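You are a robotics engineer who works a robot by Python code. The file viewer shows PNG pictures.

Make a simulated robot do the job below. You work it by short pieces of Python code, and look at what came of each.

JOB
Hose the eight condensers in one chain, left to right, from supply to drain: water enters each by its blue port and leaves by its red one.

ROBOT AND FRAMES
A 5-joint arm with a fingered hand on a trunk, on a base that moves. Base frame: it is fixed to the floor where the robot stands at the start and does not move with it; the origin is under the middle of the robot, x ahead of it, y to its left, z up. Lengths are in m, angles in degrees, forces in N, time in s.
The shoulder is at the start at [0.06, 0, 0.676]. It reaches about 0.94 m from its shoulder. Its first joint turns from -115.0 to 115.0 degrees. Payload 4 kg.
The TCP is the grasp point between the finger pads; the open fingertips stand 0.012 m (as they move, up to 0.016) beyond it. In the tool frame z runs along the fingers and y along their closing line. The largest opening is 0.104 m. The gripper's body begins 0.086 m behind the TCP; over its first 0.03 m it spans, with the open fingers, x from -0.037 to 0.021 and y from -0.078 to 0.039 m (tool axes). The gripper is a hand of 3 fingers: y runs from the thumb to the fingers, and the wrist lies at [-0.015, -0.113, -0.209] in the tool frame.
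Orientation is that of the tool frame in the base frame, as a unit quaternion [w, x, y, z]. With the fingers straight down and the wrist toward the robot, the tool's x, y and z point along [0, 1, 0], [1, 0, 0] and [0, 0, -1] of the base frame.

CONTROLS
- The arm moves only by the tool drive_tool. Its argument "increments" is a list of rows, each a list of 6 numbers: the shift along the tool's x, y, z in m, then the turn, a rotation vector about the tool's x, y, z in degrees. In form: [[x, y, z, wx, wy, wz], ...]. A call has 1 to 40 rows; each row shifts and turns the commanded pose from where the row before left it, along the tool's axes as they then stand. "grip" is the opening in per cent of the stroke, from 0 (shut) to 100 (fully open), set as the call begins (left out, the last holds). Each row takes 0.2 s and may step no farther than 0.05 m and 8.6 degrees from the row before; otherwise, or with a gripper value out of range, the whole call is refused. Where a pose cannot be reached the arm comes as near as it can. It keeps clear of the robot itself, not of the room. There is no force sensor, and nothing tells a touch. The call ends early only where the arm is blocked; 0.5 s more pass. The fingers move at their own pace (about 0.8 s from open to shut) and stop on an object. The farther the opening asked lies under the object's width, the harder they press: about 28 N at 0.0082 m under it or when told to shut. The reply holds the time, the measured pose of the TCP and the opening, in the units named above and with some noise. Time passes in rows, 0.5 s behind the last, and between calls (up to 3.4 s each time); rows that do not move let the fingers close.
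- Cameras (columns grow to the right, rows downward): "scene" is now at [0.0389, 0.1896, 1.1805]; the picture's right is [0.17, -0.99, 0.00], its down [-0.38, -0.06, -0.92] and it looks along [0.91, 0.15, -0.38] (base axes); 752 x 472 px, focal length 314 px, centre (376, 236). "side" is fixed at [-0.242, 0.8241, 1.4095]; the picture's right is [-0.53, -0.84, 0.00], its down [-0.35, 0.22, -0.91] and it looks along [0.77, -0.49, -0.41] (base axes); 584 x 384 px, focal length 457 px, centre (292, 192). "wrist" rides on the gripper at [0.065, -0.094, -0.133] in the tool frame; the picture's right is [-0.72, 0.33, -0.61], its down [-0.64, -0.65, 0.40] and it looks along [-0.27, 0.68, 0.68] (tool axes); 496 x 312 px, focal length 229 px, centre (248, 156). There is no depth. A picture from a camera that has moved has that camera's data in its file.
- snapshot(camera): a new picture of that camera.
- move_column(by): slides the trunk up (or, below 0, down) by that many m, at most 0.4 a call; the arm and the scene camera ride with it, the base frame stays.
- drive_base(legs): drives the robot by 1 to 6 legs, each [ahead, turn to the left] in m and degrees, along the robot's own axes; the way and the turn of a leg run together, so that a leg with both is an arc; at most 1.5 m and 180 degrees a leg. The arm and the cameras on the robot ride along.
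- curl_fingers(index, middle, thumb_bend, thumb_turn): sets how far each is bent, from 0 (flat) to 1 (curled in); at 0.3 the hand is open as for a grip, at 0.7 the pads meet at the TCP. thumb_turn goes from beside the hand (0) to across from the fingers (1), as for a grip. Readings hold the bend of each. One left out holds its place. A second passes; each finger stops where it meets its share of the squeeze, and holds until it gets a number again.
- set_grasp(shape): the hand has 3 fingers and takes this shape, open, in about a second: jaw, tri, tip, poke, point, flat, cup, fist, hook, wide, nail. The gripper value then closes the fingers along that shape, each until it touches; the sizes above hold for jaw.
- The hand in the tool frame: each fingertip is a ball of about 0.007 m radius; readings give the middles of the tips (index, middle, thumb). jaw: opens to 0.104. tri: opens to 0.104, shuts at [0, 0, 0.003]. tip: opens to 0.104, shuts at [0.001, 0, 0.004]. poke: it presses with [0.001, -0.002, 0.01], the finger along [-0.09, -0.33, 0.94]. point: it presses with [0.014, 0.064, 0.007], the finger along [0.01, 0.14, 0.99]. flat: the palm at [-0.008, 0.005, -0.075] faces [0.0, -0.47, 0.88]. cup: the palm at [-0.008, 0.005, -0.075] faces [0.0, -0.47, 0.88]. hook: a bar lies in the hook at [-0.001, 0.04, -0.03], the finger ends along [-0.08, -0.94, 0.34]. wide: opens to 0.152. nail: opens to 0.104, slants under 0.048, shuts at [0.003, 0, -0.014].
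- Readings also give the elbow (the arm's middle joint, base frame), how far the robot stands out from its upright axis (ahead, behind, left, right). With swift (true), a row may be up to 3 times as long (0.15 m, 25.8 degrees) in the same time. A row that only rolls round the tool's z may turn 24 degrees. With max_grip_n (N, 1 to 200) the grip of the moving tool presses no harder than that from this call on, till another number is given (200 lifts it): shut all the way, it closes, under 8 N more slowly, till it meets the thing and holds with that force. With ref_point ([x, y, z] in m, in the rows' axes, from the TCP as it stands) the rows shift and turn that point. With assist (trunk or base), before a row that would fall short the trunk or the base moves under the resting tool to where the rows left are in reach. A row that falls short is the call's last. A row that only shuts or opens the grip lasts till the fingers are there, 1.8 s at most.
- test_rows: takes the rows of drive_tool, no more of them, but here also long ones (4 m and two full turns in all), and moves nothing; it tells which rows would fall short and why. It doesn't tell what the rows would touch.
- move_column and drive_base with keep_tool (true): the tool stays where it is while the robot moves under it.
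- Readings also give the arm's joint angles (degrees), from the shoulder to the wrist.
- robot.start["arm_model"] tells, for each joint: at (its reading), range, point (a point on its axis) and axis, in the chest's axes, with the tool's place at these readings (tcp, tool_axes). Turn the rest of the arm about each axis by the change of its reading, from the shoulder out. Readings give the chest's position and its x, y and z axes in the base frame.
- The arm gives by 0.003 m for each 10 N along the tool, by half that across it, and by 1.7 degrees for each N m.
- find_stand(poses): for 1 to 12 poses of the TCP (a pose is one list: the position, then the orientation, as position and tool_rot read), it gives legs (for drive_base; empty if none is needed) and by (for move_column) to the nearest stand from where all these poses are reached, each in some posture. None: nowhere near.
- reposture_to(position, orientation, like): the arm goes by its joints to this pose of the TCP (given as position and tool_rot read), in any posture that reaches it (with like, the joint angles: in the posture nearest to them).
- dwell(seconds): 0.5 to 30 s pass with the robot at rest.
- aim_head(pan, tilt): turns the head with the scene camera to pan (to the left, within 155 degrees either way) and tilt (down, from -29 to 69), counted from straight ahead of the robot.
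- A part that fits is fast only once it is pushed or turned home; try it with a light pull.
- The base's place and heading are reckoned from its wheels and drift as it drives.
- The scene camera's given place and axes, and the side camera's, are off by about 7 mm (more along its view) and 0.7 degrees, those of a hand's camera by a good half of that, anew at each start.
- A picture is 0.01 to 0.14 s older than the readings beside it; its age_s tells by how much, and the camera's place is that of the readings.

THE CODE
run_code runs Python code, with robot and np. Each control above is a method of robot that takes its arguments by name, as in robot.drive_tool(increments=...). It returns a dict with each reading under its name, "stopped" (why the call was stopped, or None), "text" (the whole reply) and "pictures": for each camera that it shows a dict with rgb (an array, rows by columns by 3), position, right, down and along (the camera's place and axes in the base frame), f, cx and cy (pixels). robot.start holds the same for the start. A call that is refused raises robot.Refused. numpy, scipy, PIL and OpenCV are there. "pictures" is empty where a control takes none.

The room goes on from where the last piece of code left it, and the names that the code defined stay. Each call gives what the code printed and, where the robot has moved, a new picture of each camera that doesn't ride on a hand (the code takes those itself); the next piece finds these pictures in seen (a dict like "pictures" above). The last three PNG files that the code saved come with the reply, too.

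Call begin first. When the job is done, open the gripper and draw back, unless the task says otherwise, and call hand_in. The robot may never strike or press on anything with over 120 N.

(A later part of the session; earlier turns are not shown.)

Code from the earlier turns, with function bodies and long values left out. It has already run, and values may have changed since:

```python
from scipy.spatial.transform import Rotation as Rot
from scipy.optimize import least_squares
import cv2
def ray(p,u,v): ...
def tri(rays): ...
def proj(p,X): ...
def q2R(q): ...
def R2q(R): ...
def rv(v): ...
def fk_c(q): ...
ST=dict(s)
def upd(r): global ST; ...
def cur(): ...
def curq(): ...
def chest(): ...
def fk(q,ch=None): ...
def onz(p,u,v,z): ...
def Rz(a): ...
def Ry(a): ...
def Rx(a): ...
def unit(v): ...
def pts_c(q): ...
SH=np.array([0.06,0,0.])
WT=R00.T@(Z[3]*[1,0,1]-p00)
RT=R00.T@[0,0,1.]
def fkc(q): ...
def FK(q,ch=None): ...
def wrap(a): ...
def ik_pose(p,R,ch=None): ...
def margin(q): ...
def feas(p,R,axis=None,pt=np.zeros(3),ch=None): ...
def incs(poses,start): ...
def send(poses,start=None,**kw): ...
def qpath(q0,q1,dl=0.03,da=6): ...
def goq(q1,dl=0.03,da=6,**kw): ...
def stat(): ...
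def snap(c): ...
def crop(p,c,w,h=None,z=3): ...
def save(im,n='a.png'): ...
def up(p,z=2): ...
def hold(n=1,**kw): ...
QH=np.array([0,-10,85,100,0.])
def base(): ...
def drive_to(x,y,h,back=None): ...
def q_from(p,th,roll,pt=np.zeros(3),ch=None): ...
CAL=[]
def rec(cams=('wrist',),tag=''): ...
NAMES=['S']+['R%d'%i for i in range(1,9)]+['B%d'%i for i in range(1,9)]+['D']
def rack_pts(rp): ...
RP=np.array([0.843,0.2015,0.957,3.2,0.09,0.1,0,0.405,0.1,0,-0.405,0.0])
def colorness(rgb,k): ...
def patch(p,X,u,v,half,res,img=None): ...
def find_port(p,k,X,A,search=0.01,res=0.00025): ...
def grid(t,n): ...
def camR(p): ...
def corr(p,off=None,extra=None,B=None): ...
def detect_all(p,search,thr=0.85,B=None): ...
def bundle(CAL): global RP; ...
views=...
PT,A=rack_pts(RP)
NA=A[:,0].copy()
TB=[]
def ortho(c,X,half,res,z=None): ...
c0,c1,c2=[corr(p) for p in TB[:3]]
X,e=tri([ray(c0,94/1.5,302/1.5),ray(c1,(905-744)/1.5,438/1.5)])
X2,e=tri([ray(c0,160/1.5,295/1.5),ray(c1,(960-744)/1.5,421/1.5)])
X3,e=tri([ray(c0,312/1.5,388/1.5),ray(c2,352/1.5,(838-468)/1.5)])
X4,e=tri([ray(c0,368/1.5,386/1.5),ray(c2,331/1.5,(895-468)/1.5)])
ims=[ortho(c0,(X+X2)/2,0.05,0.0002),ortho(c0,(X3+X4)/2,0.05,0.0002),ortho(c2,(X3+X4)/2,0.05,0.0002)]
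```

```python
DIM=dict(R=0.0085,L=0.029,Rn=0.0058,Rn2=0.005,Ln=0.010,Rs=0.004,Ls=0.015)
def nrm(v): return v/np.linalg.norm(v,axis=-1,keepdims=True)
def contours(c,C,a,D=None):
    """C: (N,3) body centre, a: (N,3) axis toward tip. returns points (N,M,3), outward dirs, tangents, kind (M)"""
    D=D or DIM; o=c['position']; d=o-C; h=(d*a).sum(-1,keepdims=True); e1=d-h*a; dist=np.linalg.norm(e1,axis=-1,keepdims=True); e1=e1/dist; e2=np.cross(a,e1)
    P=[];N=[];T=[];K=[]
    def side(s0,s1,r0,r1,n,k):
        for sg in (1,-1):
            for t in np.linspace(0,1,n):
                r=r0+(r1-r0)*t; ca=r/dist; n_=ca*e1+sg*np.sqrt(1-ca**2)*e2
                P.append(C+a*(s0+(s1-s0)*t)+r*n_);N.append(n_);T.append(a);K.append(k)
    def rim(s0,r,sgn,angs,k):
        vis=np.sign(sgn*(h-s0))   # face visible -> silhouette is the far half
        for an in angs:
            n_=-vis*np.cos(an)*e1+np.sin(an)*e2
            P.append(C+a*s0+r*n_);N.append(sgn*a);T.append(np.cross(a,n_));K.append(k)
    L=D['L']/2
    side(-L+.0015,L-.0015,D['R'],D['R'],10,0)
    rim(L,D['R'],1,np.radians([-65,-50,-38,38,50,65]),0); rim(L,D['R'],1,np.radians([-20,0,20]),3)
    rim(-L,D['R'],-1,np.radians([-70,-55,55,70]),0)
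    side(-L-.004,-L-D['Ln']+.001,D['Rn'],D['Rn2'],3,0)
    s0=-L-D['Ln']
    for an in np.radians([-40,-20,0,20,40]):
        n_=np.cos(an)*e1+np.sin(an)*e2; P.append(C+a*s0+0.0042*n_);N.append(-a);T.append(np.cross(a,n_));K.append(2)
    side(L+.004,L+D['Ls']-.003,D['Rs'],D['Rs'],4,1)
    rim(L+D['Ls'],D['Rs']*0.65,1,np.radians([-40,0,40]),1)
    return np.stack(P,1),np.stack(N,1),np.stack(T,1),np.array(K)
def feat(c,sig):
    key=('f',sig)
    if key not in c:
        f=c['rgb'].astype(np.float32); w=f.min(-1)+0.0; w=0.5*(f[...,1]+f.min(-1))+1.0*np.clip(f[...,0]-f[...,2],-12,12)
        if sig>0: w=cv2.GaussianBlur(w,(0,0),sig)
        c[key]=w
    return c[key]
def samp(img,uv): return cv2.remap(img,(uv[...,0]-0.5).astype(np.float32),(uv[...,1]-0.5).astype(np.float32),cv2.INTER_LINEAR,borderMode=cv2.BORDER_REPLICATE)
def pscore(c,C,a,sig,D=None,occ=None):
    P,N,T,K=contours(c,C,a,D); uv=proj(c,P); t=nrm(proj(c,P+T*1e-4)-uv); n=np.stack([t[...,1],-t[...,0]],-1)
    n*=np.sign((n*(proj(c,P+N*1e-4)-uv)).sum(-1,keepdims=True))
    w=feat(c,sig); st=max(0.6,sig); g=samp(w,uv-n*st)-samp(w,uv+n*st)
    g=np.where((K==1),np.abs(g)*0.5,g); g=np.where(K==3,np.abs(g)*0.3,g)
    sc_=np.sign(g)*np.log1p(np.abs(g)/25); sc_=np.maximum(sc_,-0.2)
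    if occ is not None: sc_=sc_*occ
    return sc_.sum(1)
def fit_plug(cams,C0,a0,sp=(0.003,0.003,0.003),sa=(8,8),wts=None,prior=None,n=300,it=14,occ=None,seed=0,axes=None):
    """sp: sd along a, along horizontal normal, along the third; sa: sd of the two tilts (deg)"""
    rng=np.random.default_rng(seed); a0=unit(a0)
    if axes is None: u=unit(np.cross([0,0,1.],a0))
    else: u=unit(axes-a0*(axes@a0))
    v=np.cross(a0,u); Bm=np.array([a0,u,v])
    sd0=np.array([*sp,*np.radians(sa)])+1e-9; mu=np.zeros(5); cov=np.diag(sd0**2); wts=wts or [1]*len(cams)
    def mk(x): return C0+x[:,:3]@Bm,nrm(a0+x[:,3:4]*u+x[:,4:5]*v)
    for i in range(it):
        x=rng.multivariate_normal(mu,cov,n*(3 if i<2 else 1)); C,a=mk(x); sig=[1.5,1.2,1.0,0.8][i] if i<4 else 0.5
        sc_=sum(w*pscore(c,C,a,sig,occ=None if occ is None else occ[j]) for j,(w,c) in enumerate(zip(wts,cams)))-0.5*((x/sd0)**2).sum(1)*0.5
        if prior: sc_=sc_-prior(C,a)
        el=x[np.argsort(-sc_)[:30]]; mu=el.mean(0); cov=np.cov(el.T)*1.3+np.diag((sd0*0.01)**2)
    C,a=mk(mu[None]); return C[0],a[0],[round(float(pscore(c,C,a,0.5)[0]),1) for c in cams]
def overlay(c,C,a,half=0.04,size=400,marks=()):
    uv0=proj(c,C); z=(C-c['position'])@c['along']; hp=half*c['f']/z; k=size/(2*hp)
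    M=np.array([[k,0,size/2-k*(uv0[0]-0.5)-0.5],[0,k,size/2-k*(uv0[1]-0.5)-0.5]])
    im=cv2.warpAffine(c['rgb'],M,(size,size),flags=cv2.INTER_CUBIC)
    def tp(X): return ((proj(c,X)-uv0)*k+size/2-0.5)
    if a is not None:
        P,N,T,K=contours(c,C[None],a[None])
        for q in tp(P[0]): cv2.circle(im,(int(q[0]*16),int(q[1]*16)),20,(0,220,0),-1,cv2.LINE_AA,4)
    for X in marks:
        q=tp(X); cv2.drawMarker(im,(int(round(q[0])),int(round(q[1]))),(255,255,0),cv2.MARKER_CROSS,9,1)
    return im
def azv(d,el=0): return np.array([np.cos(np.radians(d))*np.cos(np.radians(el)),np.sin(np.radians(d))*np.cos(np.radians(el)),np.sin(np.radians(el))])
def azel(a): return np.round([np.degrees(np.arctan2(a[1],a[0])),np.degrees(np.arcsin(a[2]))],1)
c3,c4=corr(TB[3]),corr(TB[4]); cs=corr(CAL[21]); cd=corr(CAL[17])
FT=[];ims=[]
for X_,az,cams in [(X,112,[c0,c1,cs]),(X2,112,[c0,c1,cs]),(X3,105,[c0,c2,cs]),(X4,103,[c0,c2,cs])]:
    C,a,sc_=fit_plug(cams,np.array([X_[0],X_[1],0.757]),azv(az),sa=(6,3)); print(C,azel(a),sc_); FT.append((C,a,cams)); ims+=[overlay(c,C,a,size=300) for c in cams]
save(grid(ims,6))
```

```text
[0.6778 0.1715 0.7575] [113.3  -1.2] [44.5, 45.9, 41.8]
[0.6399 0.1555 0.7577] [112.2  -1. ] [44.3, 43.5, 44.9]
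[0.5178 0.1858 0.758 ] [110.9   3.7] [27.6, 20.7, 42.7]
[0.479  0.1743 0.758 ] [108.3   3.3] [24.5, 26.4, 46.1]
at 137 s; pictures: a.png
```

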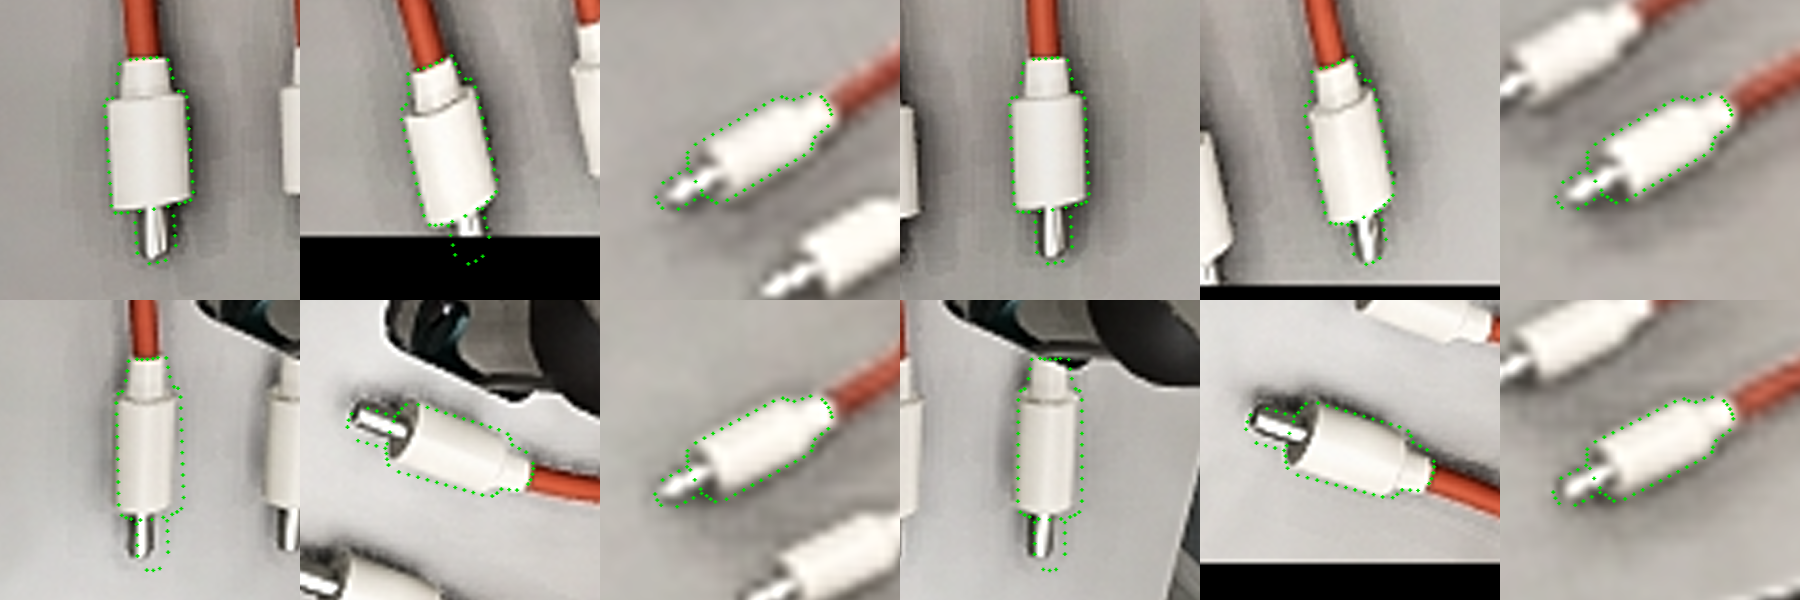

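```python
from scipy.optimize import minimize
keys=list(DIM)
def f(x):
    D={k:DIM[k]+x[i]*1e-3 for i,k in enumerate(keys)}; t=0
    for j in range(2):
        C,a,cams=FT[j]; y=x[7+5*j:12+5*j]; ae=azel(a)
        for c,w in zip(cams,(1,1,0.3)): t+=w*pscore(c,(C+y[:3]*1e-3)[None],azv(ae[0]+y[3]*2,ae[1]+y[4]*2)[None],0.5,D)[0]
    return -t
rng=np.random.default_rng(0); mu=np.zeros(17); sd=np.ones(17)*0.5
for it in range(25):
    xs=mu+sd*rng.standard_normal((80,17)); v=np.array([f(x) for x in xs]); el=xs[np.argsort(v)[:12]]; mu=el.mean(0); sd=0.6*sd+0.4*el.std(0)*1.1
print(f(mu),{k:round(DIM[k]*1000+mu[i],2) for i,k in enumerate(keys)},mu[7:])
C,a,_=FT[0]
u=np.cross([0,0,1],a)
im=patch(c0,C,a,-u,0.035,0.00007)[250:750]
for mm in range(-30,35,5): cv2.line(im,(int(500+mm/0.07),0),(int(500+mm/0.07),20 if mm%10 else 40),(0,0,255),1)
for mm in range(-15,16,1): cv2.line(im,(0,int(250+mm/0.07)),(10 if mm%5 else 30,int(250+mm/0.07)),(0,0,255),1)
save(im); print(c0['position']-C)
```

```text
-297.00082 {'R': np.float64(7.83), 'L': np.float64(27.51), 'Rn': np.float64(4.81), 'Rn2': np.float64(4.52), 'Ln': np.float64(10.8), 'Rs': np.float64(2.0), 'Ls': np.float64(13.37)} [-0.684   0.1134  0.9721  0.0495  0.1068 -0.5402  0.0985  1.1836 -0.0362  0.362 ]
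[-0.1253 -0.081   0.2604]
at 137 s; pictures: a.png
```

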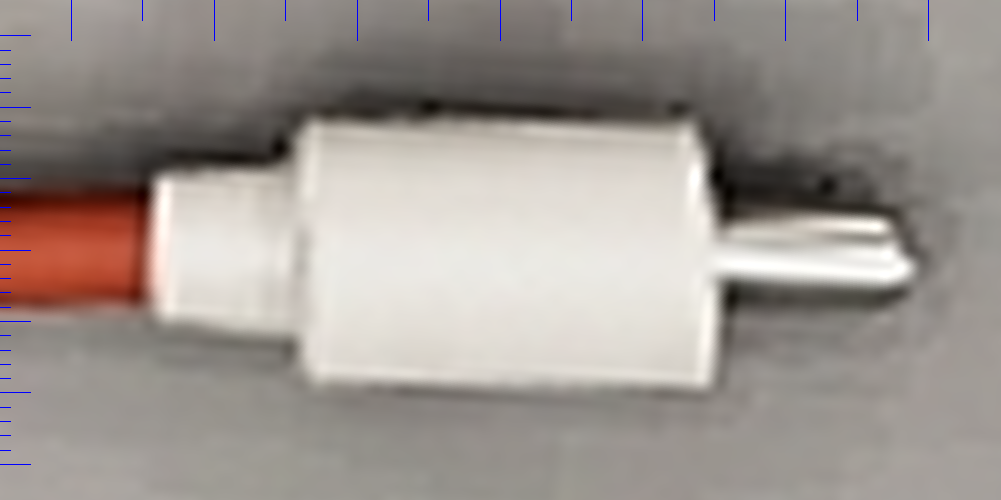

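```python
DIM=dict(R=0.008,L=0.028,Rn=0.0050,Rn2=0.0045,Ln=0.011,Rs=0.0035,Ls=0.0145)
ZT=0.7505; ZP=ZT+0.008
BW=np.zeros(3)   # odometry -> world
def o2w(p,R):
    Q=Rz(BW[2]); return Q@p+[BW[0],BW[1],0],Q@R
def cur(): return o2w(np.array(ST['position']),q2R(ST['tool_rot']))
def chest(): return o2w(np.array(ST['chest position']),Rot.from_matrix(np.array(ST['chest axes']).T).as_matrix())
def base():
    c,C=chest(); return np.array([c[0],c[1],np.degrees(np.arctan2(C[1,0],C[0,0]))])
def shot(c):
    p=rec([c])[c]; p['B']=BW.copy(); return p
def W(p): return corr(p,B=BW)
def slerp(Ra,Rb,t): return Ra@rv(Rot.from_matrix(Ra.T@Rb).as_rotvec()*t)
def linpath(p0,R0_,p1,R1,dl=0.02,da=5,pt=np.zeros(3)):
    ang=np.degrees(Rot.from_matrix(R0_.T@R1).magnitude()); x0=p0+R0_@pt; x1=p1+R1@pt
    n=int(max(1,np.ceil(np.linalg.norm(x1-x0)/dl),np.ceil(ang/da)))
    return [feas(x0+(x1-x0)*k/n,slerp(R0_,R1,k/n),pt=pt) for k in range(1,n+1)]
def gol(p1,R1=None,dl=0.02,da=5,**kw):
    p0,R0_=cur(); R1=R0_ if R1 is None else R1
    return send(linpath(p0,R0_,np.array(p1,float),R1,dl,da),**kw)
def perr(p1,R1):
    p,R=cur(); return (p-p1)*1000,np.degrees(Rot.from_matrix(R@R1.T).as_rotvec())
p1,R1=feas(np.array([0.52,0.45,0.90]),cur()[1])
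for i in range(4):
    gol(p1,R1); print(perr(p1,R1),ST['chest position'])
for i in range(2):
    hold(1); print('hold',perr(p1,R1))
for d in ([0.001,0,0],[0.001,0,0],[0,0.001,0],[0,0.001,0],[0,0,-0.001],[0,0,-0.001],[0,0,0.002],[0,-0.002,0]):
    p,R=cur(); send([(p+d,R)]); print(d,perr(p1,R1))
```

```text
(array([-0.9,  0.2, -0.3]), array([-0.0405, -0.052 ,  0.0003])) [0.1005, 0.1978, 0.9757]
(array([ 0.7, -0.9,  0.5]), array([-0.0282, -0.0736,  0.0768])) [0.1005, 0.1979, 0.9757]
(array([-0.6,  0.5,  0. ]), array([-0.0405, -0.052 ,  0.0003])) [0.1005, 0.1979, 0.9757]
(array([-0.5,  0.6,  0.1]), array([-0.0405, -0.052 ,  0.0003])) [0.1005, 0.1979, 0.9757]
hold (array([ 0.6, -2.1,  0.4]), array([-0.0405, -0.052 ,  0.0003]))
hold (array([ 0.2, -1.7,  0.3]), array([-0.0405, -0.052 ,  0.0003]))
[0.001, 0, 0] (array([ 1.1, -0.4, -0.4]), array([-0.0405, -0.052 ,  0.0003]))
[0.001, 0, 0] (array([ 2.6, -0.1,  0.5]), array([-0.0405, -0.052 ,  0.0003]))
[0, 0.001, 0] (array([ 2.5, -0.1,  0.4]), array([ 0.0411, -0.1286, -0.0213]))
[0, 0.001, 0] (array([ 2.2, -0.2,  0.7]), array([-0.0405, -0.052 ,  0.0003]))
[0, 0, -0.001] (array([ 2.8,  0.6, -1.6]), array([-0.0405, -0.052 ,  0.0003]))
[0, 0, -0.001] (array([ 2.9,  1.1, -2.4]), array([-0.0066, -0.0614,  0.1584]))
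[0, 0, 0.002] (array([ 2.6,  1.7, -0.2]), array([-0.0066, -0.0614,  0.1584]))
[0, -0.002, 0] (array([ 1.9,  0.6, -0.6]), array([-0.1648, -0.0664,  0.1923]))
at 145 s; pictures: scene, side
```

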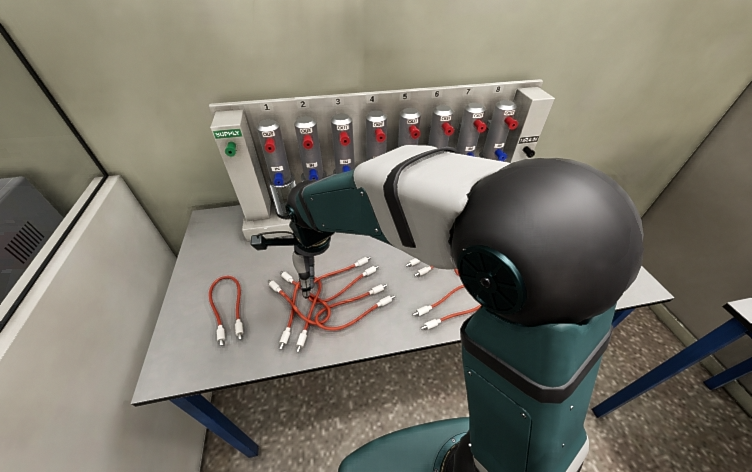

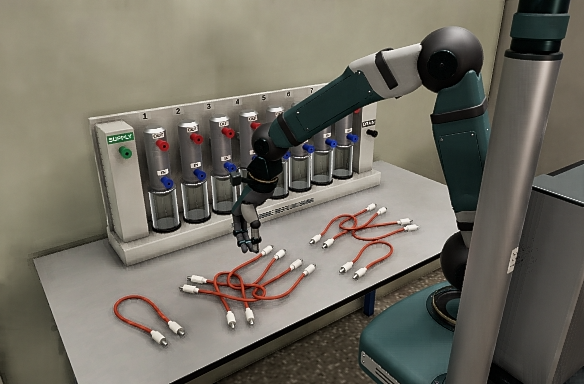

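```python
for i in range(6):
    p=shot('wrist'); print(p['position'],p['along'],p['age_s'])
for i in range(5):
    r=upd(robot.dwell(seconds=0.5)); p=shot('wrist'); tp,R=cur(); print(r['position'],r['tool_rot'],curq(),FK(curq())[0],R.T@(p['position']-tp))
print(robot.snapshot(camera='wrist')['text'])
```

```text
[0.4891 0.4938 1.0664] [ 0.3541 -0.1406 -0.9245] 0.034
[0.4891 0.4938 1.0664] [ 0.3541 -0.1406 -0.9245] 0.034
[0.4891 0.4938 1.0664] [ 0.3541 -0.1406 -0.9245] 0.034
[0.4891 0.4938 1.0664] [ 0.3541 -0.1406 -0.9245] 0.034
[0.4891 0.4938 1.0664] [ 0.3541 -0.1406 -0.9245] 0.034
[0.4891 0.4938 1.0664] [ 0.3541 -0.1406 -0.9245] 0.034
[0.522, 0.4506, 0.8994] [-0.188, 0.669, 0.711, -0.107] [-28.1   8.9 116.1  40.2  29.1] [0.5232 0.4491 0.8988] [ 0.0648 -0.0937 -0.1336]
[0.522, 0.4506, 0.8994] [-0.188, 0.669, 0.711, -0.107] [-28.1   8.9 116.1  40.2  29.1] [0.5232 0.4491 0.8988] [ 0.0648 -0.0937 -0.1336]
[0.522, 0.4506, 0.8994] [-0.187, 0.668, 0.713, -0.108] [-28.1   8.9 116.1  40.2  29.1] [0.5232 0.4491 0.8988] [ 0.0646 -0.0935 -0.1339]
[0.522, 0.4506, 0.8994] [-0.187, 0.668, 0.712, -0.107] [-28.1   8.9 116.1  40.2  29.1] [0.5232 0.4491 0.8988] [ 0.0648 -0.0934 -0.1339]
[0.522, 0.4506, 0.8994] [-0.187, 0.668, 0.712, -0.107] [-28.1   8.9 116.1  40.2  29.1] [0.5232 0.4491 0.8988] [ 0.0648 -0.0934 -0.1339]
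taken
at 148 s; pictures: scene, side
```

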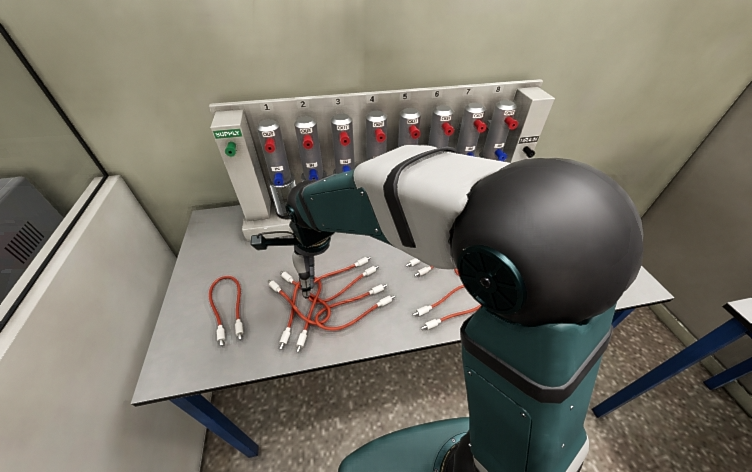

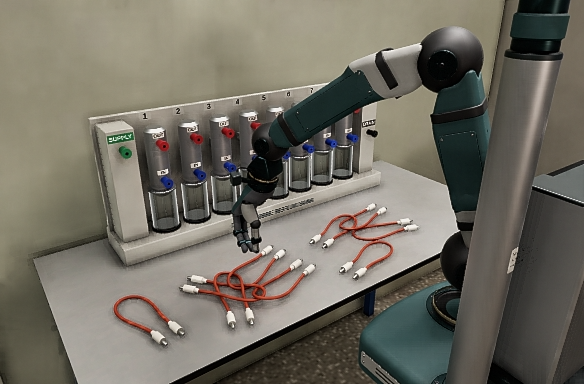

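```python
O=RP[:3].copy()
def r2w(v): return O+np.asarray(v)@A.T
def w2r(X): return (np.asarray(X)-O)@A
UU,VV=-A[:,1],-A[:,2]
def rpatch(c,X,hw,hh,res,img=None):
    gx=np.arange(-round(hw/res),round(hw/res)+1)*res; gy=np.arange(-round(hh/res),round(hh/res)+1)*res
    G=X+gx[None,:,None]*UU+gy[:,None,None]*VV
    uv=proj(c,G).astype(np.float32)-0.5
    return cv2.remap(c['rgb'] if img is None else img,uv[...,0],uv[...,1],cv2.INTER_CUBIC,borderMode=cv2.BORDER_CONSTANT)
CC=[corr(p) for p in CAL]
ims=[rpatch(CC[i],r2w([0.028,0,0.04]),0.48,0.2,0.0006) for i in (20,11)]
save(np.vstack(ims))
```

```text
at 148 s; pictures: a.png
```

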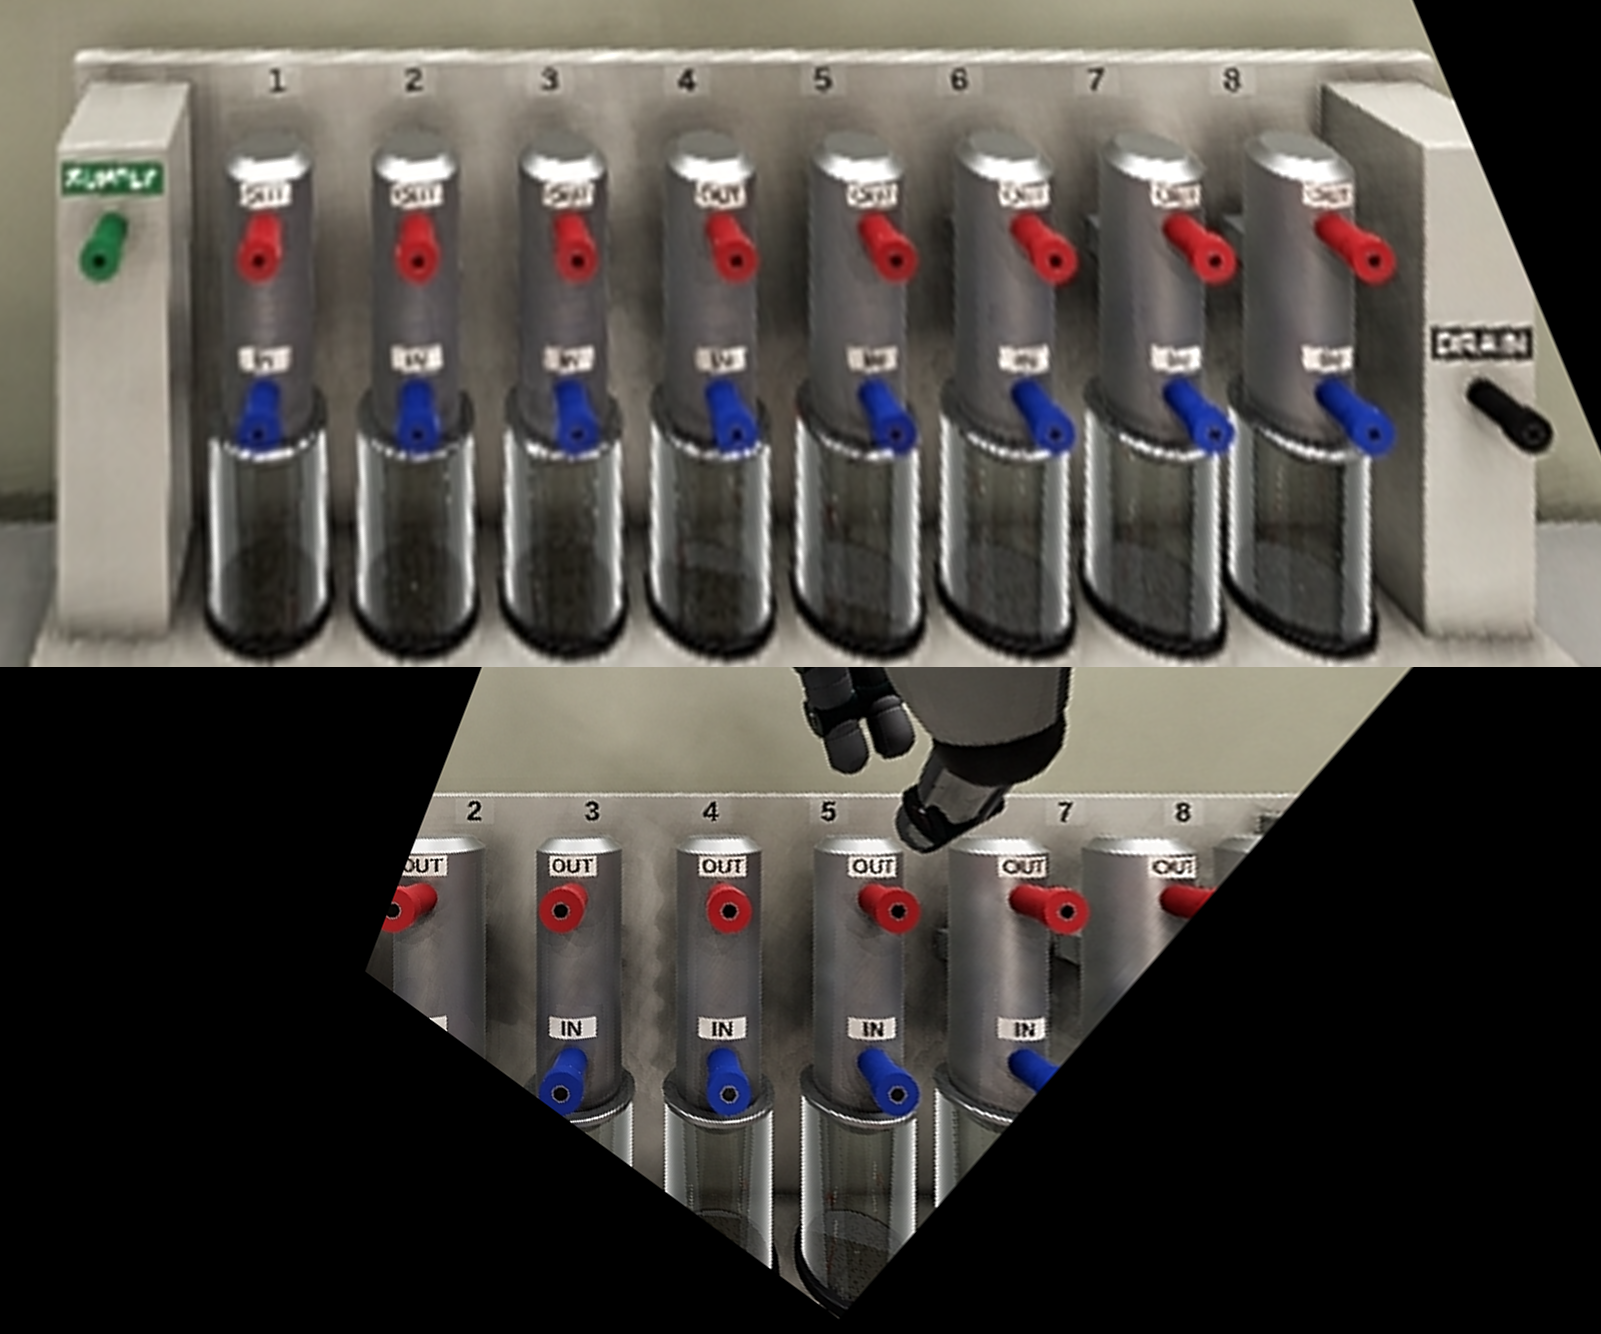

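```python
RES=0.0004
def gray(c):
    if 'g' not in c: c['g']=c['rgb'].astype(np.float32).mean(-1)
    return c['g']
LM={'O':dict(p=np.array([0.031,0,0.1204]),hw=0.0165,hh=0.0085),'I':dict(p=np.array([0.031,0,0.0225]),hw=0.0165,hh=0.0085)}
def lmpos(k): return r2w(LM[k[0]]['p']+[0,(4.5-int(k[1]))*RP[4],0])
for t in LM: LM[t]['T']=rpatch(CC[11],lmpos(t+'4'),LM[t]['hw'],LM[t]['hh'],RES,gray(CC[11]))
def find_lm(c,k,search):
    X=lmpos(k); L=LM[k[0]]; d=X-c['position']; z=d@c['along']
    if z<0.05: return None
    uv=proj(c,X); H,W_=c['rgb'].shape[:2]
    if not(12<uv[0]<W_-12 and 12<uv[1]<H-12): return None
    cs=abs(unit(d)@NA); pix=z/c['f']/RES
    pa=rpatch(c,X,L['hw']+search,L['hh']+search,RES,gray(c))
    T=cv2.GaussianBlur(L['T'],(0,0),max(0.3,0.45*np.sqrt(max(pix**2/cs-6,0.1))),borderType=cv2.BORDER_REPLICATE)
    S=cv2.matchTemplate(pa,T,cv2.TM_CCOEFF_NORMED); j,i=np.unravel_index(np.argmax(S),S.shape)
    if min(i,j)==0 or i==S.shape[1]-1 or j==S.shape[0]-1: return None
    def sub(a,b,c_): return 0.5*(a-c_)/(a-2*b+c_-1e-9)
    Y=X+(i+sub(*S[j,i-1:i+2])-(S.shape[1]-1)/2)*RES*UU+(j+sub(*S[j-1:j+2,i])-(S.shape[0]-1)/2)*RES*VV
    return proj(c,Y),float(S[j,i]),Y,cs
for t in 'OI':
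    rays=[]
    for c in CC:
        for i in range(1,9):
            o=find_lm(c,t+str(i),0.008)
            if o and o[1]>0.8 and o[3]>0.45 and c['cam']=='wrist':
                r0,d=ray(c,*o[0]); rays.append((r0-A[:,1]*(4.5-i)*RP[4],d))
    X,e=tri(rays); LM[t]['p']=w2r(X); print(t,len(rays),w2r(X),np.median(e),max(e))
PLUGGED=set()
def marks(c,search,thr=0.8):
    ob={}
    for k in NAMES[:-1]:
        if k in PLUGGED: continue
        o=find_port(c,k,PT[k],A,search,res=0.0003)
        if o and o[1]>thr+0.05 and o[3]>0.3: ob[k]=(o[0],PT[k],o[2]-PT[k])
    for t in 'OI':
        for i in range(1,9):
            k=t+str(i); o=find_lm(c,k,search)
            if o and o[1]>thr-0.05 and o[3]>0.4: ob[k]=(o[0],lmpos(k),o[2]-lmpos(k))
    return ob
def locate(pics=None,search=(0.03,0.005),prior=(0.03,0.03,3),show=True):
    global BW
    pics=pics or [shot('scene')]
    for se in search:
        obs=[marks(W(p),se) for p in pics]; b0=base(); B0=BW.copy()
        def mkB(x):
            Q=Rz(x[2])[:2,:2]; return np.array([*(Q@(B0[:2]-b0[:2])+b0[:2]+x[:2]),B0[2]+x[2]])
        def res(x):
            out=[x/np.array(prior)]
            for p,ob in zip(pics,obs):
                if ob: out.append((proj(corr(p,B=mkB(x)),np.array([v[1] for v in ob.values()]))-np.array([v[0] for v in ob.values()])).ravel()/0.2)
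            return np.concatenate(out)
        if sum(map(len,obs))<3: print('locate: too few marks',[list(o) for o in obs]); return False
        so=least_squares(res,np.zeros(3),loss='soft_l1',x_scale=[.001,.001,.1]); so=least_squares(res,so.x,loss='cauchy',f_scale=2,x_scale=[.001,.001,.1]); BW=mkB(so.x)
        if show: print('locate n',[len(o) for o in obs],'shift mm/deg',np.round(so.x*[1000,1000,1],2),'med px %.2f'%(np.median(np.abs(so.fun[3:]))*0.2))
    return True
for i in (18,19,20,21): BW=np.zeros(3); locate([CAL[i]])
BW=np.zeros(3)
```

```text
O 20 [ 0.0325 -0.0003  0.1205] 0.0004 0.0009
I 38 [ 0.0328 -0.0004  0.0219] 0.0005 0.0012
locate n [20] shift mm/deg [-0.05  0.4  -0.03] med px 0.05
locate n [20] shift mm/deg [ 0.01  0.1  -0.01] med px 0.04
locate n [21] shift mm/deg [ 0.13  0.27 -0.01] med px 0.07
locate n [21] shift mm/deg [ 0.02 -0.15  0.01] med px 0.04
locate n [21] shift mm/deg [-0.08 -0.1  -0.  ] med px 0.06
locate n [21] shift mm/deg [-0.06  0.1  -0.01] med px 0.05
locate n [25] shift mm/deg [ 0.4  -0.3   0.02] med px 0.08
locate n [25] shift mm/deg [-0.01 -0.14  0.01] med px 0.09
at 148 s; pictures: none, as the robot has not moved
```

```python
UPV=np.array([0,0,1.])
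TIPS=np.array([[0.0055,0.015,0.0046],[-0.0113,0.015,0.0041],[0.0003,-0.016,0.0026]]); TR=np.array([0.007,0.007,0.008])
def grasp_R(a,phi,tau,side=1):
    a=unit(a); upp=unit(UPV-a*(a@UPV)); f=np.radians(phi)
    z=-np.cos(f)*upp+np.sin(f)*a; x=side*(np.cos(f)*a+np.sin(f)*upp); y=np.cross(z,x); R=np.array([x,y,z]).T
    return rv(a*np.radians(tau)*np.sign(np.cross(a,y)@upp))@R
def grasp_p(C,a,R,clear=0.0005,back=0.003):
    T=TIPS@R.T; n=unit(np.cross(UPV,a))
    f=(T[0]+T[1])/2; p=C-a*(f@a+back)
    sg=np.sign((f-T[2])@n); p=p-n*((f@n-sg*0.007+T[2]@n+sg*0.008)/2)
    p[2]=ZT+clear-np.min(T[:,2]-TR)
    return p
def tau_for(phi): return 1+0.35*abs(phi)
def stand_for(p,R,outward=False,rhos=np.arange(0.28,0.62,0.04)):
    w=p+R@WT; r=R@RT; d=unit([r[0],r[1],0])*(-1 if outward else 1)
    return np.degrees(np.arctan2(d[1],d[0])),[(round(rho,2),np.round((w-d*rho)[:2],3)) for rho in rhos]
goq(QH,da=8)
upd(robot.aim_head(pan=-55,tilt=50)); p=W(shot('scene')); save(p['rgb']); PR=p
C,a=np.array([0.5182,0.1862,ZP]),azv(109)
for phi in (0,10,15,20,30):
    R=grasp_R(a,phi,tau_for(phi)); pg=grasp_p(C,a,R); print(phi,pg,(pg+TIPS@R.T)[:,2]-ZT,stand_for(pg,R,rhos=[0.28,0.36]))
print('box',onz(cd,365,328,0.876),base())
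upd(robot.aim_head(pan=-10,tilt=45))
```

```text
0 [0.5182 0.1861 0.7623] [0.0075 0.008  0.009 ] (np.float64(18.999999999999996), [(0.28, array([0.148, 0.043])), (0.36, array([0.072, 0.017]))])
10 [0.5182 0.1853 0.7628] [0.0099 0.0075 0.0085] (np.float64(30.837289150478092), [(0.28, array([ 0.172, -0.049])), (0.36, array([ 0.104, -0.09 ]))])
15 [0.5182 0.1848 0.7632] [0.0113 0.0075 0.0085] (np.float64(35.855713190563584), [(0.28, array([ 0.187, -0.088])), (0.36, array([ 0.122, -0.135]))])
20 [0.5183 0.1844 0.7636] [0.0127 0.0075 0.0085] (np.float64(40.30489291152697), [(0.28, array([ 0.201, -0.123])), (0.36, array([ 0.14 , -0.175]))])
30 [0.5184 0.1834 0.7642] [0.0155 0.0077 0.0085] (np.float64(47.75745999623407), [(0.28, array([ 0.231, -0.182])), (0.36, array([ 0.177, -0.242]))])
box [0.2175 0.3894 0.876 ] [0.1005 0.1978 2.3843]
at 154 s; pictures: scene, side, a.png
```

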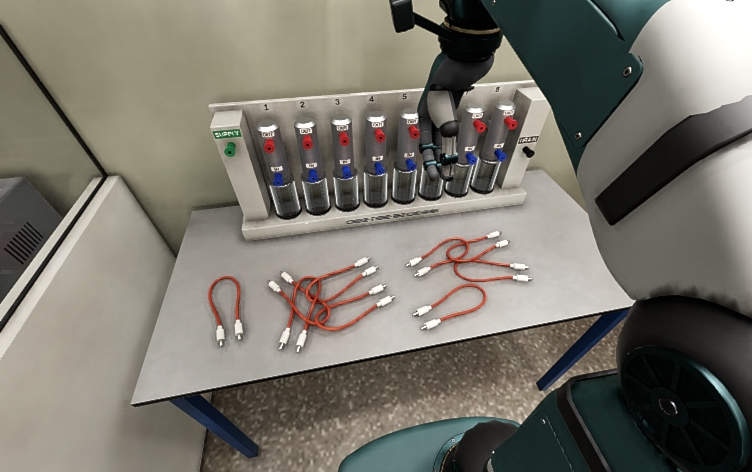

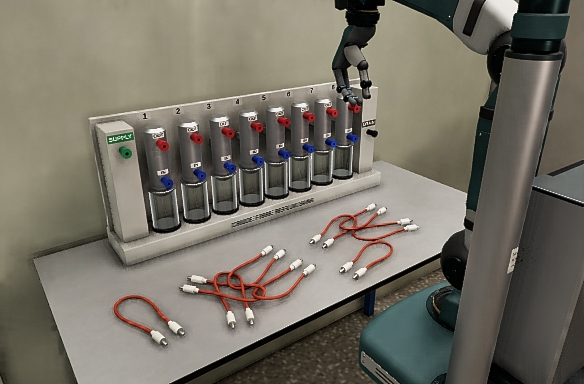

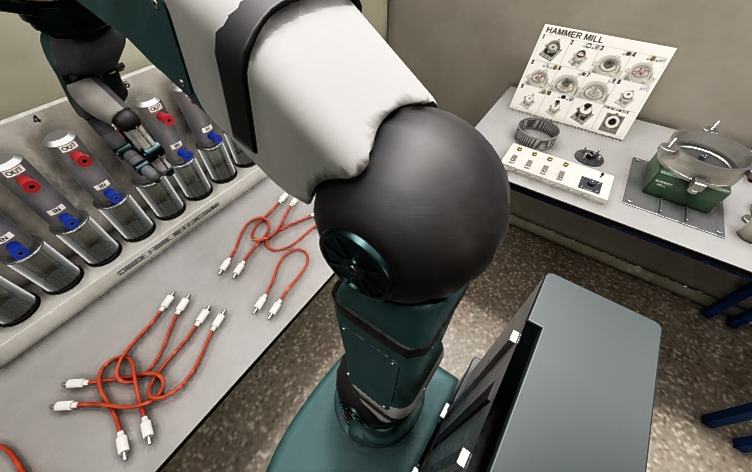

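```python
for uv in [(510,172),(752,287)]: print(onz(PR,*uv,0.76))
for uv in [(705,315),(702,422)]: print(onz(PR,*uv,0.0))
def aim_at(X):
    c,Cc=chest(); d=Cc.T@(np.array(X)-c)-[-0.03,0.173,0.52]
    pan=np.degrees(np.arctan2(d[1],d[0])); tilt=np.degrees(np.arctan2(-d[2],np.hypot(d[0],d[1])))
    for i in range(3):
        r=upd(robot.aim_head(pan=float(pan),tilt=float(np.clip(tilt,-29,69))))
        if abs(r['head pan, tilt'][0]-pan)<1: break
    hold(1)
def go_base(sx,sy,h=0,look=None):
    """sx, sy: where the shoulder should be"""
    drive_to(sx-0.06*np.cos(np.radians(h)),sy-0.06*np.sin(np.radians(h)),h)
    aim_at(look if look is not None else [0.8,0.5*(base()[1]+0.17)+0.1,0.9]); locate(); print('shoulder',chest()[0]+chest()[1]@SH,base())
go_base(0.175,-0.097,10)
```

```text
[ 0.2339 -0.6463  0.76  ]
[-0.4166 -0.5804  0.76  ]
[-0.7934 -1.2341  0.    ]
[-0.8151 -0.6722  0.    ]
locate n [16] shift mm/deg [-3.84  3.01 -0.45] med px 0.06
locate n [15] shift mm/deg [ 0.07 -0.08  0.01] med px 0.04
shoulder [ 0.1714 -0.0946  0.9766] [ 0.1121 -0.1041  9.0853]
at 165 s; pictures: scene, side
```

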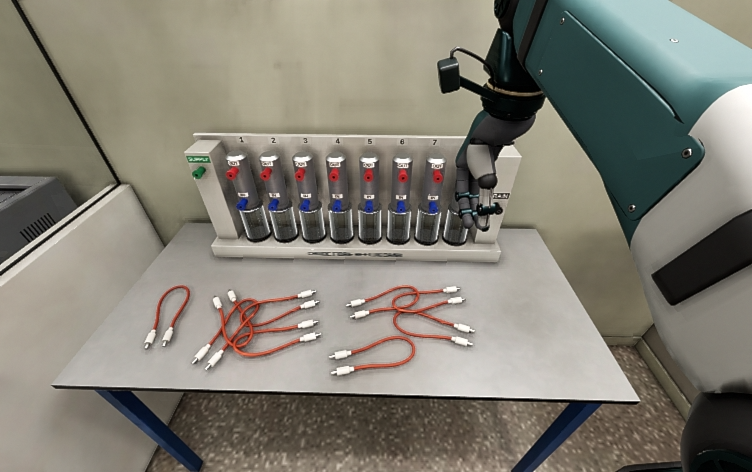

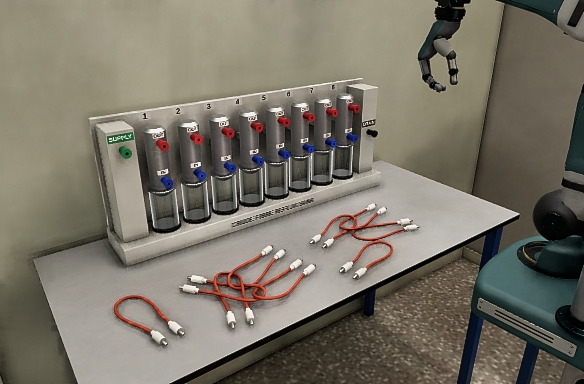

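```python
from scipy.optimize import brentq
def grasp_solve(C,a,side=1,lo=-25,hi=50,tau=None,**kw):
    def mk(phi):
        R=grasp_R(a,phi,tau_for(phi) if tau is None else tau,side); return grasp_p(C,a,R,**kw),R
    f=lambda phi: ik_pose(*mk(phi))[1]
    if f(lo)*f(hi)>0: print('no solution',f(lo),f(hi)); return None
    phi=brentq(f,lo,hi); p,R=mk(phi); q,e,x=ik_pose(p,R)
    return phi,p,R,q
def tipsW():
    p,R=cur(); return p+np.array(ST['fingertips'])@R.T
phi,pg,Rg,qg=grasp_solve(C,a); print(phi,pg,qg,margin(qg))
goq(ik_pose(pg+[0,0,0.1],Rg)[0],grip=27,da=8); gol(pg+[0,0,0.04],Rg); print(perr(pg+[0,0,0.04],Rg))
aim_at(C+[0.1,0,0.05])
cw,cs=W(shot('wrist')),W(shot('scene'))
C1,a1,sc_=fit_plug([cw,cs],C,a,sp=(0.002,0.002,0.0003),sa=(4,1),wts=[1,0.6]); print(C1,azel(a1),sc_)
save(np.hstack([overlay(c,C1,a1,0.06,500,marks=tipsW()) for c in (cw,cs)]))
```

```text
14.566532487137616 [0.5182 0.1849 0.7632] [-26.3635  21.7269 141.7323 -28.6609  20.644 ] 5.267692766425398
(array([ 0.1617,  1.423 , -0.2782]), array([-0.0547, -0.2599,  0.2075]))
[0.519  0.186  0.7584] [104.6   0.6] [35.3, 16.0]
at 172 s; pictures: scene, side, a.png
```

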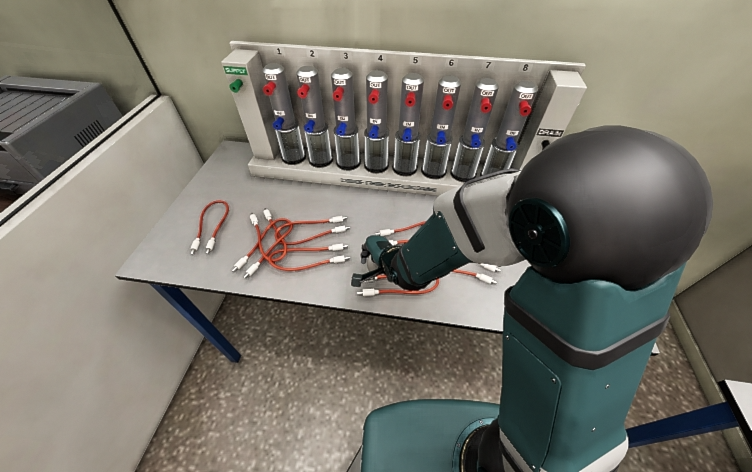

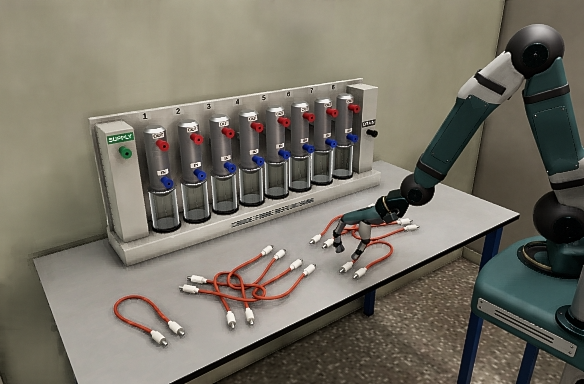

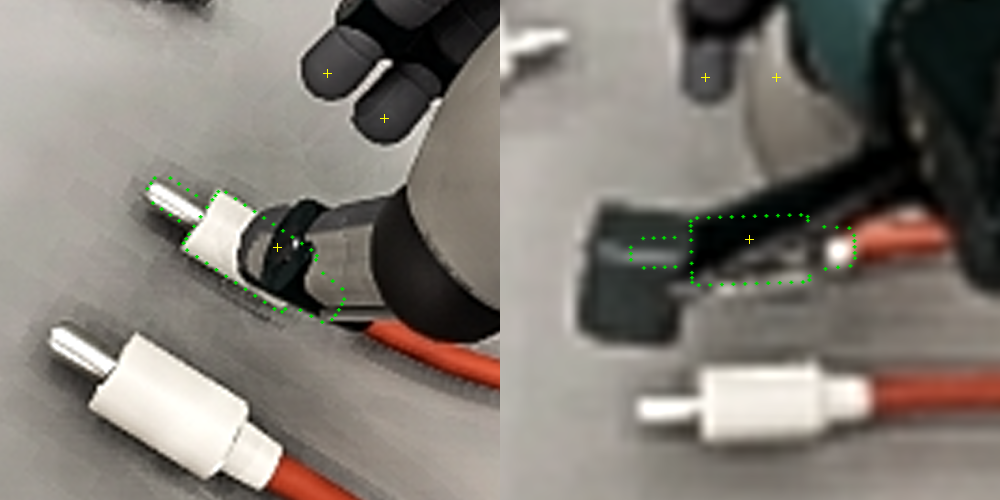

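```python
def hover_of(pg,Rg,a): return pg+[0,0,0.035]-a*0.02-unit([Rg[0,1],Rg[1,1],0])*0.03
gol(hover_of(pg,Rg,a),Rg); hold(1)
cw=W(shot('wrist'))
C1,a1,sc_=fit_plug([cw],C,a,sp=(0.002,0.002,0.0001),sa=(4,0.5)); print(C1,azel(a1),sc_)
im1=overlay(cw,C1,a1,0.05,500,marks=tipsW())
C,a=np.array([C1[0],C1[1],ZP]),azv(azel(a1)[0])
phi,pg,Rg,qg=grasp_solve(C,a); print(phi,pg,qg,margin(qg))
gol(pg+[0,0,0.025],Rg); gol(pg+[0,0,0.008],Rg,dl=0.008); print(perr(pg+[0,0,0.008],Rg))
gol(pg+[0,0,0.003],Rg);print(perr(pg+[0,0,0.003],Rg))
gol(pg,Rg);print(perr(pg,Rg)); print(tipsW()-[0,0,ZT])
cw=W(shot('wrist')); cd=W(shot('side'))
save(np.hstack([im1,overlay(cw,C,a,0.05,500,marks=tipsW()),overlay(cd,C,a,0.07,500,marks=tipsW())]))
```

```text
[0.5182 0.1856 0.7585] [107.4   0.2] [61.3]
16.068781611668896 [0.5182 0.1841 0.7633] [-26.1778  21.9761 142.441  -30.5614  22.4216] 4.559017105876961
(array([ 0.0968,  0.3459, -1.0901]), array([-0.3504,  0.3806,  0.034 ]))
(array([-0.7915,  1.8529, -0.9901]), array([ 0.2329, -0.1924,  0.0479]))
(array([ 0.5929, -0.158 ,  1.6099]), array([-0.064 ,  0.2281, -0.3094]))
[[0.5362 0.197  0.0144]
 [0.5418 0.1812 0.0102]
 [0.4979 0.1792 0.0088]]
at 176 s; pictures: scene, side, a.png
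```

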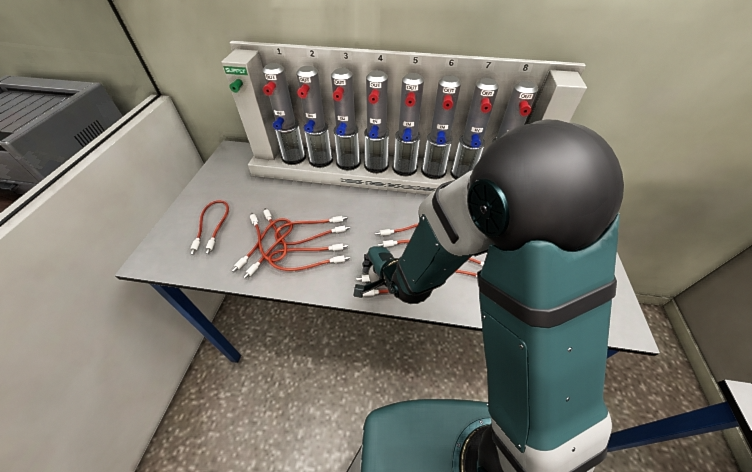

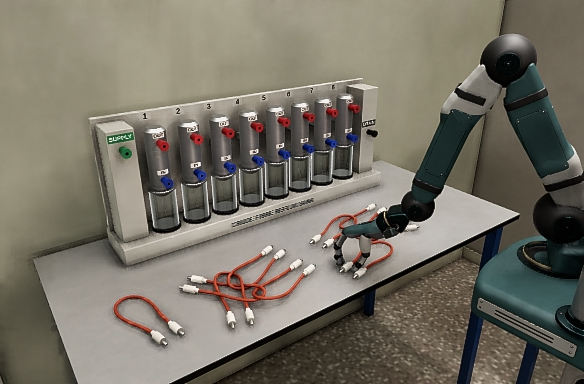

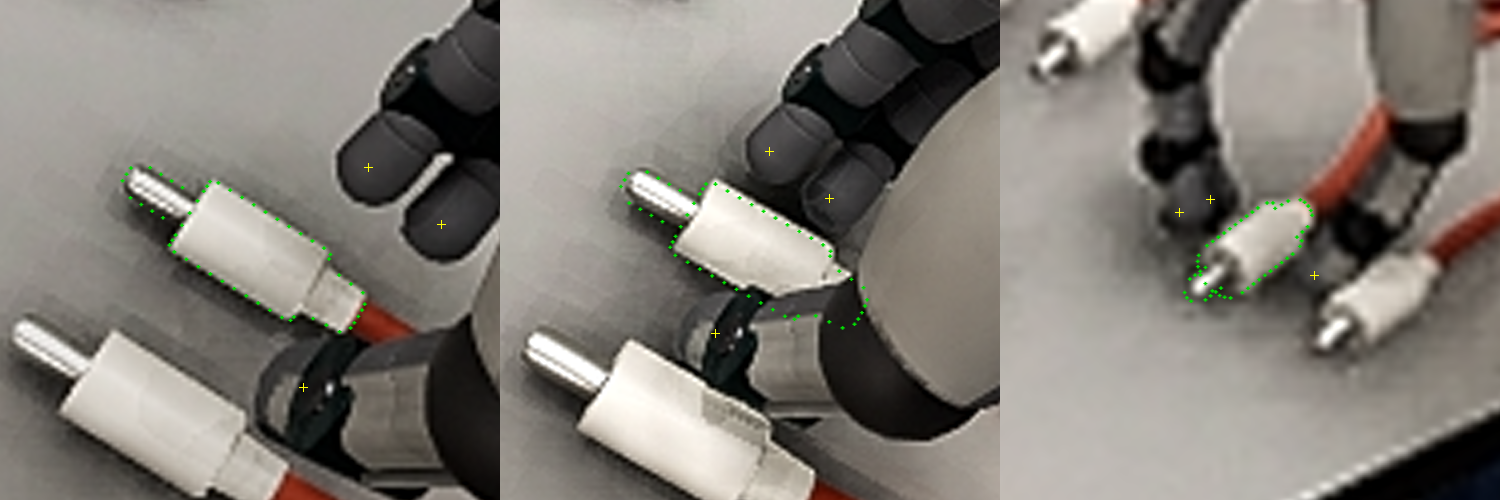

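```python
def nudge(d,**kw):
    p,R=cur(); return send([(p+np.array(d),R)],**kw)
hold(1,grip=21); print(tipsW()-[0,0,ZT],ST['finger_gap'])
nudge([0,0,-0.001]); print(perr(pg,Rg),tipsW()-[0,0,ZT])
hold(1,grip=0,max_grip_n=20); hold(3); print(ST['finger_gap'],ST['fingertips'],perr(pg,Rg)); print(tipsW()-[0,0,ZT])
cw=W(shot('wrist')); im1=overlay(cw,C,a,0.05,500,marks=tipsW())
gol(pg+[0,0,0.03],Rg,dl=0.008); hold(2); print(ST['finger_gap'],ST['fingertips'])
cw=W(shot('wrist')); cd=W(shot('side'))
save(np.hstack([im1,overlay(cw,C+[0,0,0.03],a,0.05,500,marks=tipsW()),overlay(cd,C+[0,0,0.03],a,0.07,500,marks=tipsW())]))
```

```text
[[0.5313 0.1943 0.0139]
 [0.5389 0.1796 0.0101]
 [0.5043 0.1796 0.0101]] 0.0216
(array([ 0.6913, -0.3587,  1.2099]), array([-0.0449,  0.0461, -0.175 ])) [[0.5335 0.1957 0.014 ]
 [0.5401 0.1801 0.0095]
 [0.501  0.1788 0.0091]]
0.0095 [[0.0036, 0.0094, 0.0036], [-0.0097, 0.012, 0.0038], [-0.0004, -0.0137, 0.002]] (array([-0.3102, -0.5509,  0.4099]), array([-0.0449,  0.0461, -0.175 ]))
[[0.5258 0.1907 0.0118]
 [0.5324 0.1794 0.0083]
 [0.5051 0.1798 0.0096]]
0.0 [[0.0089, 0.002, 0.0033], [-0.0105, 0.0011, 0.0032], [0.0003, -0.0012, 0.0018]]
at 181 s; pictures: scene, side, a.png
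```

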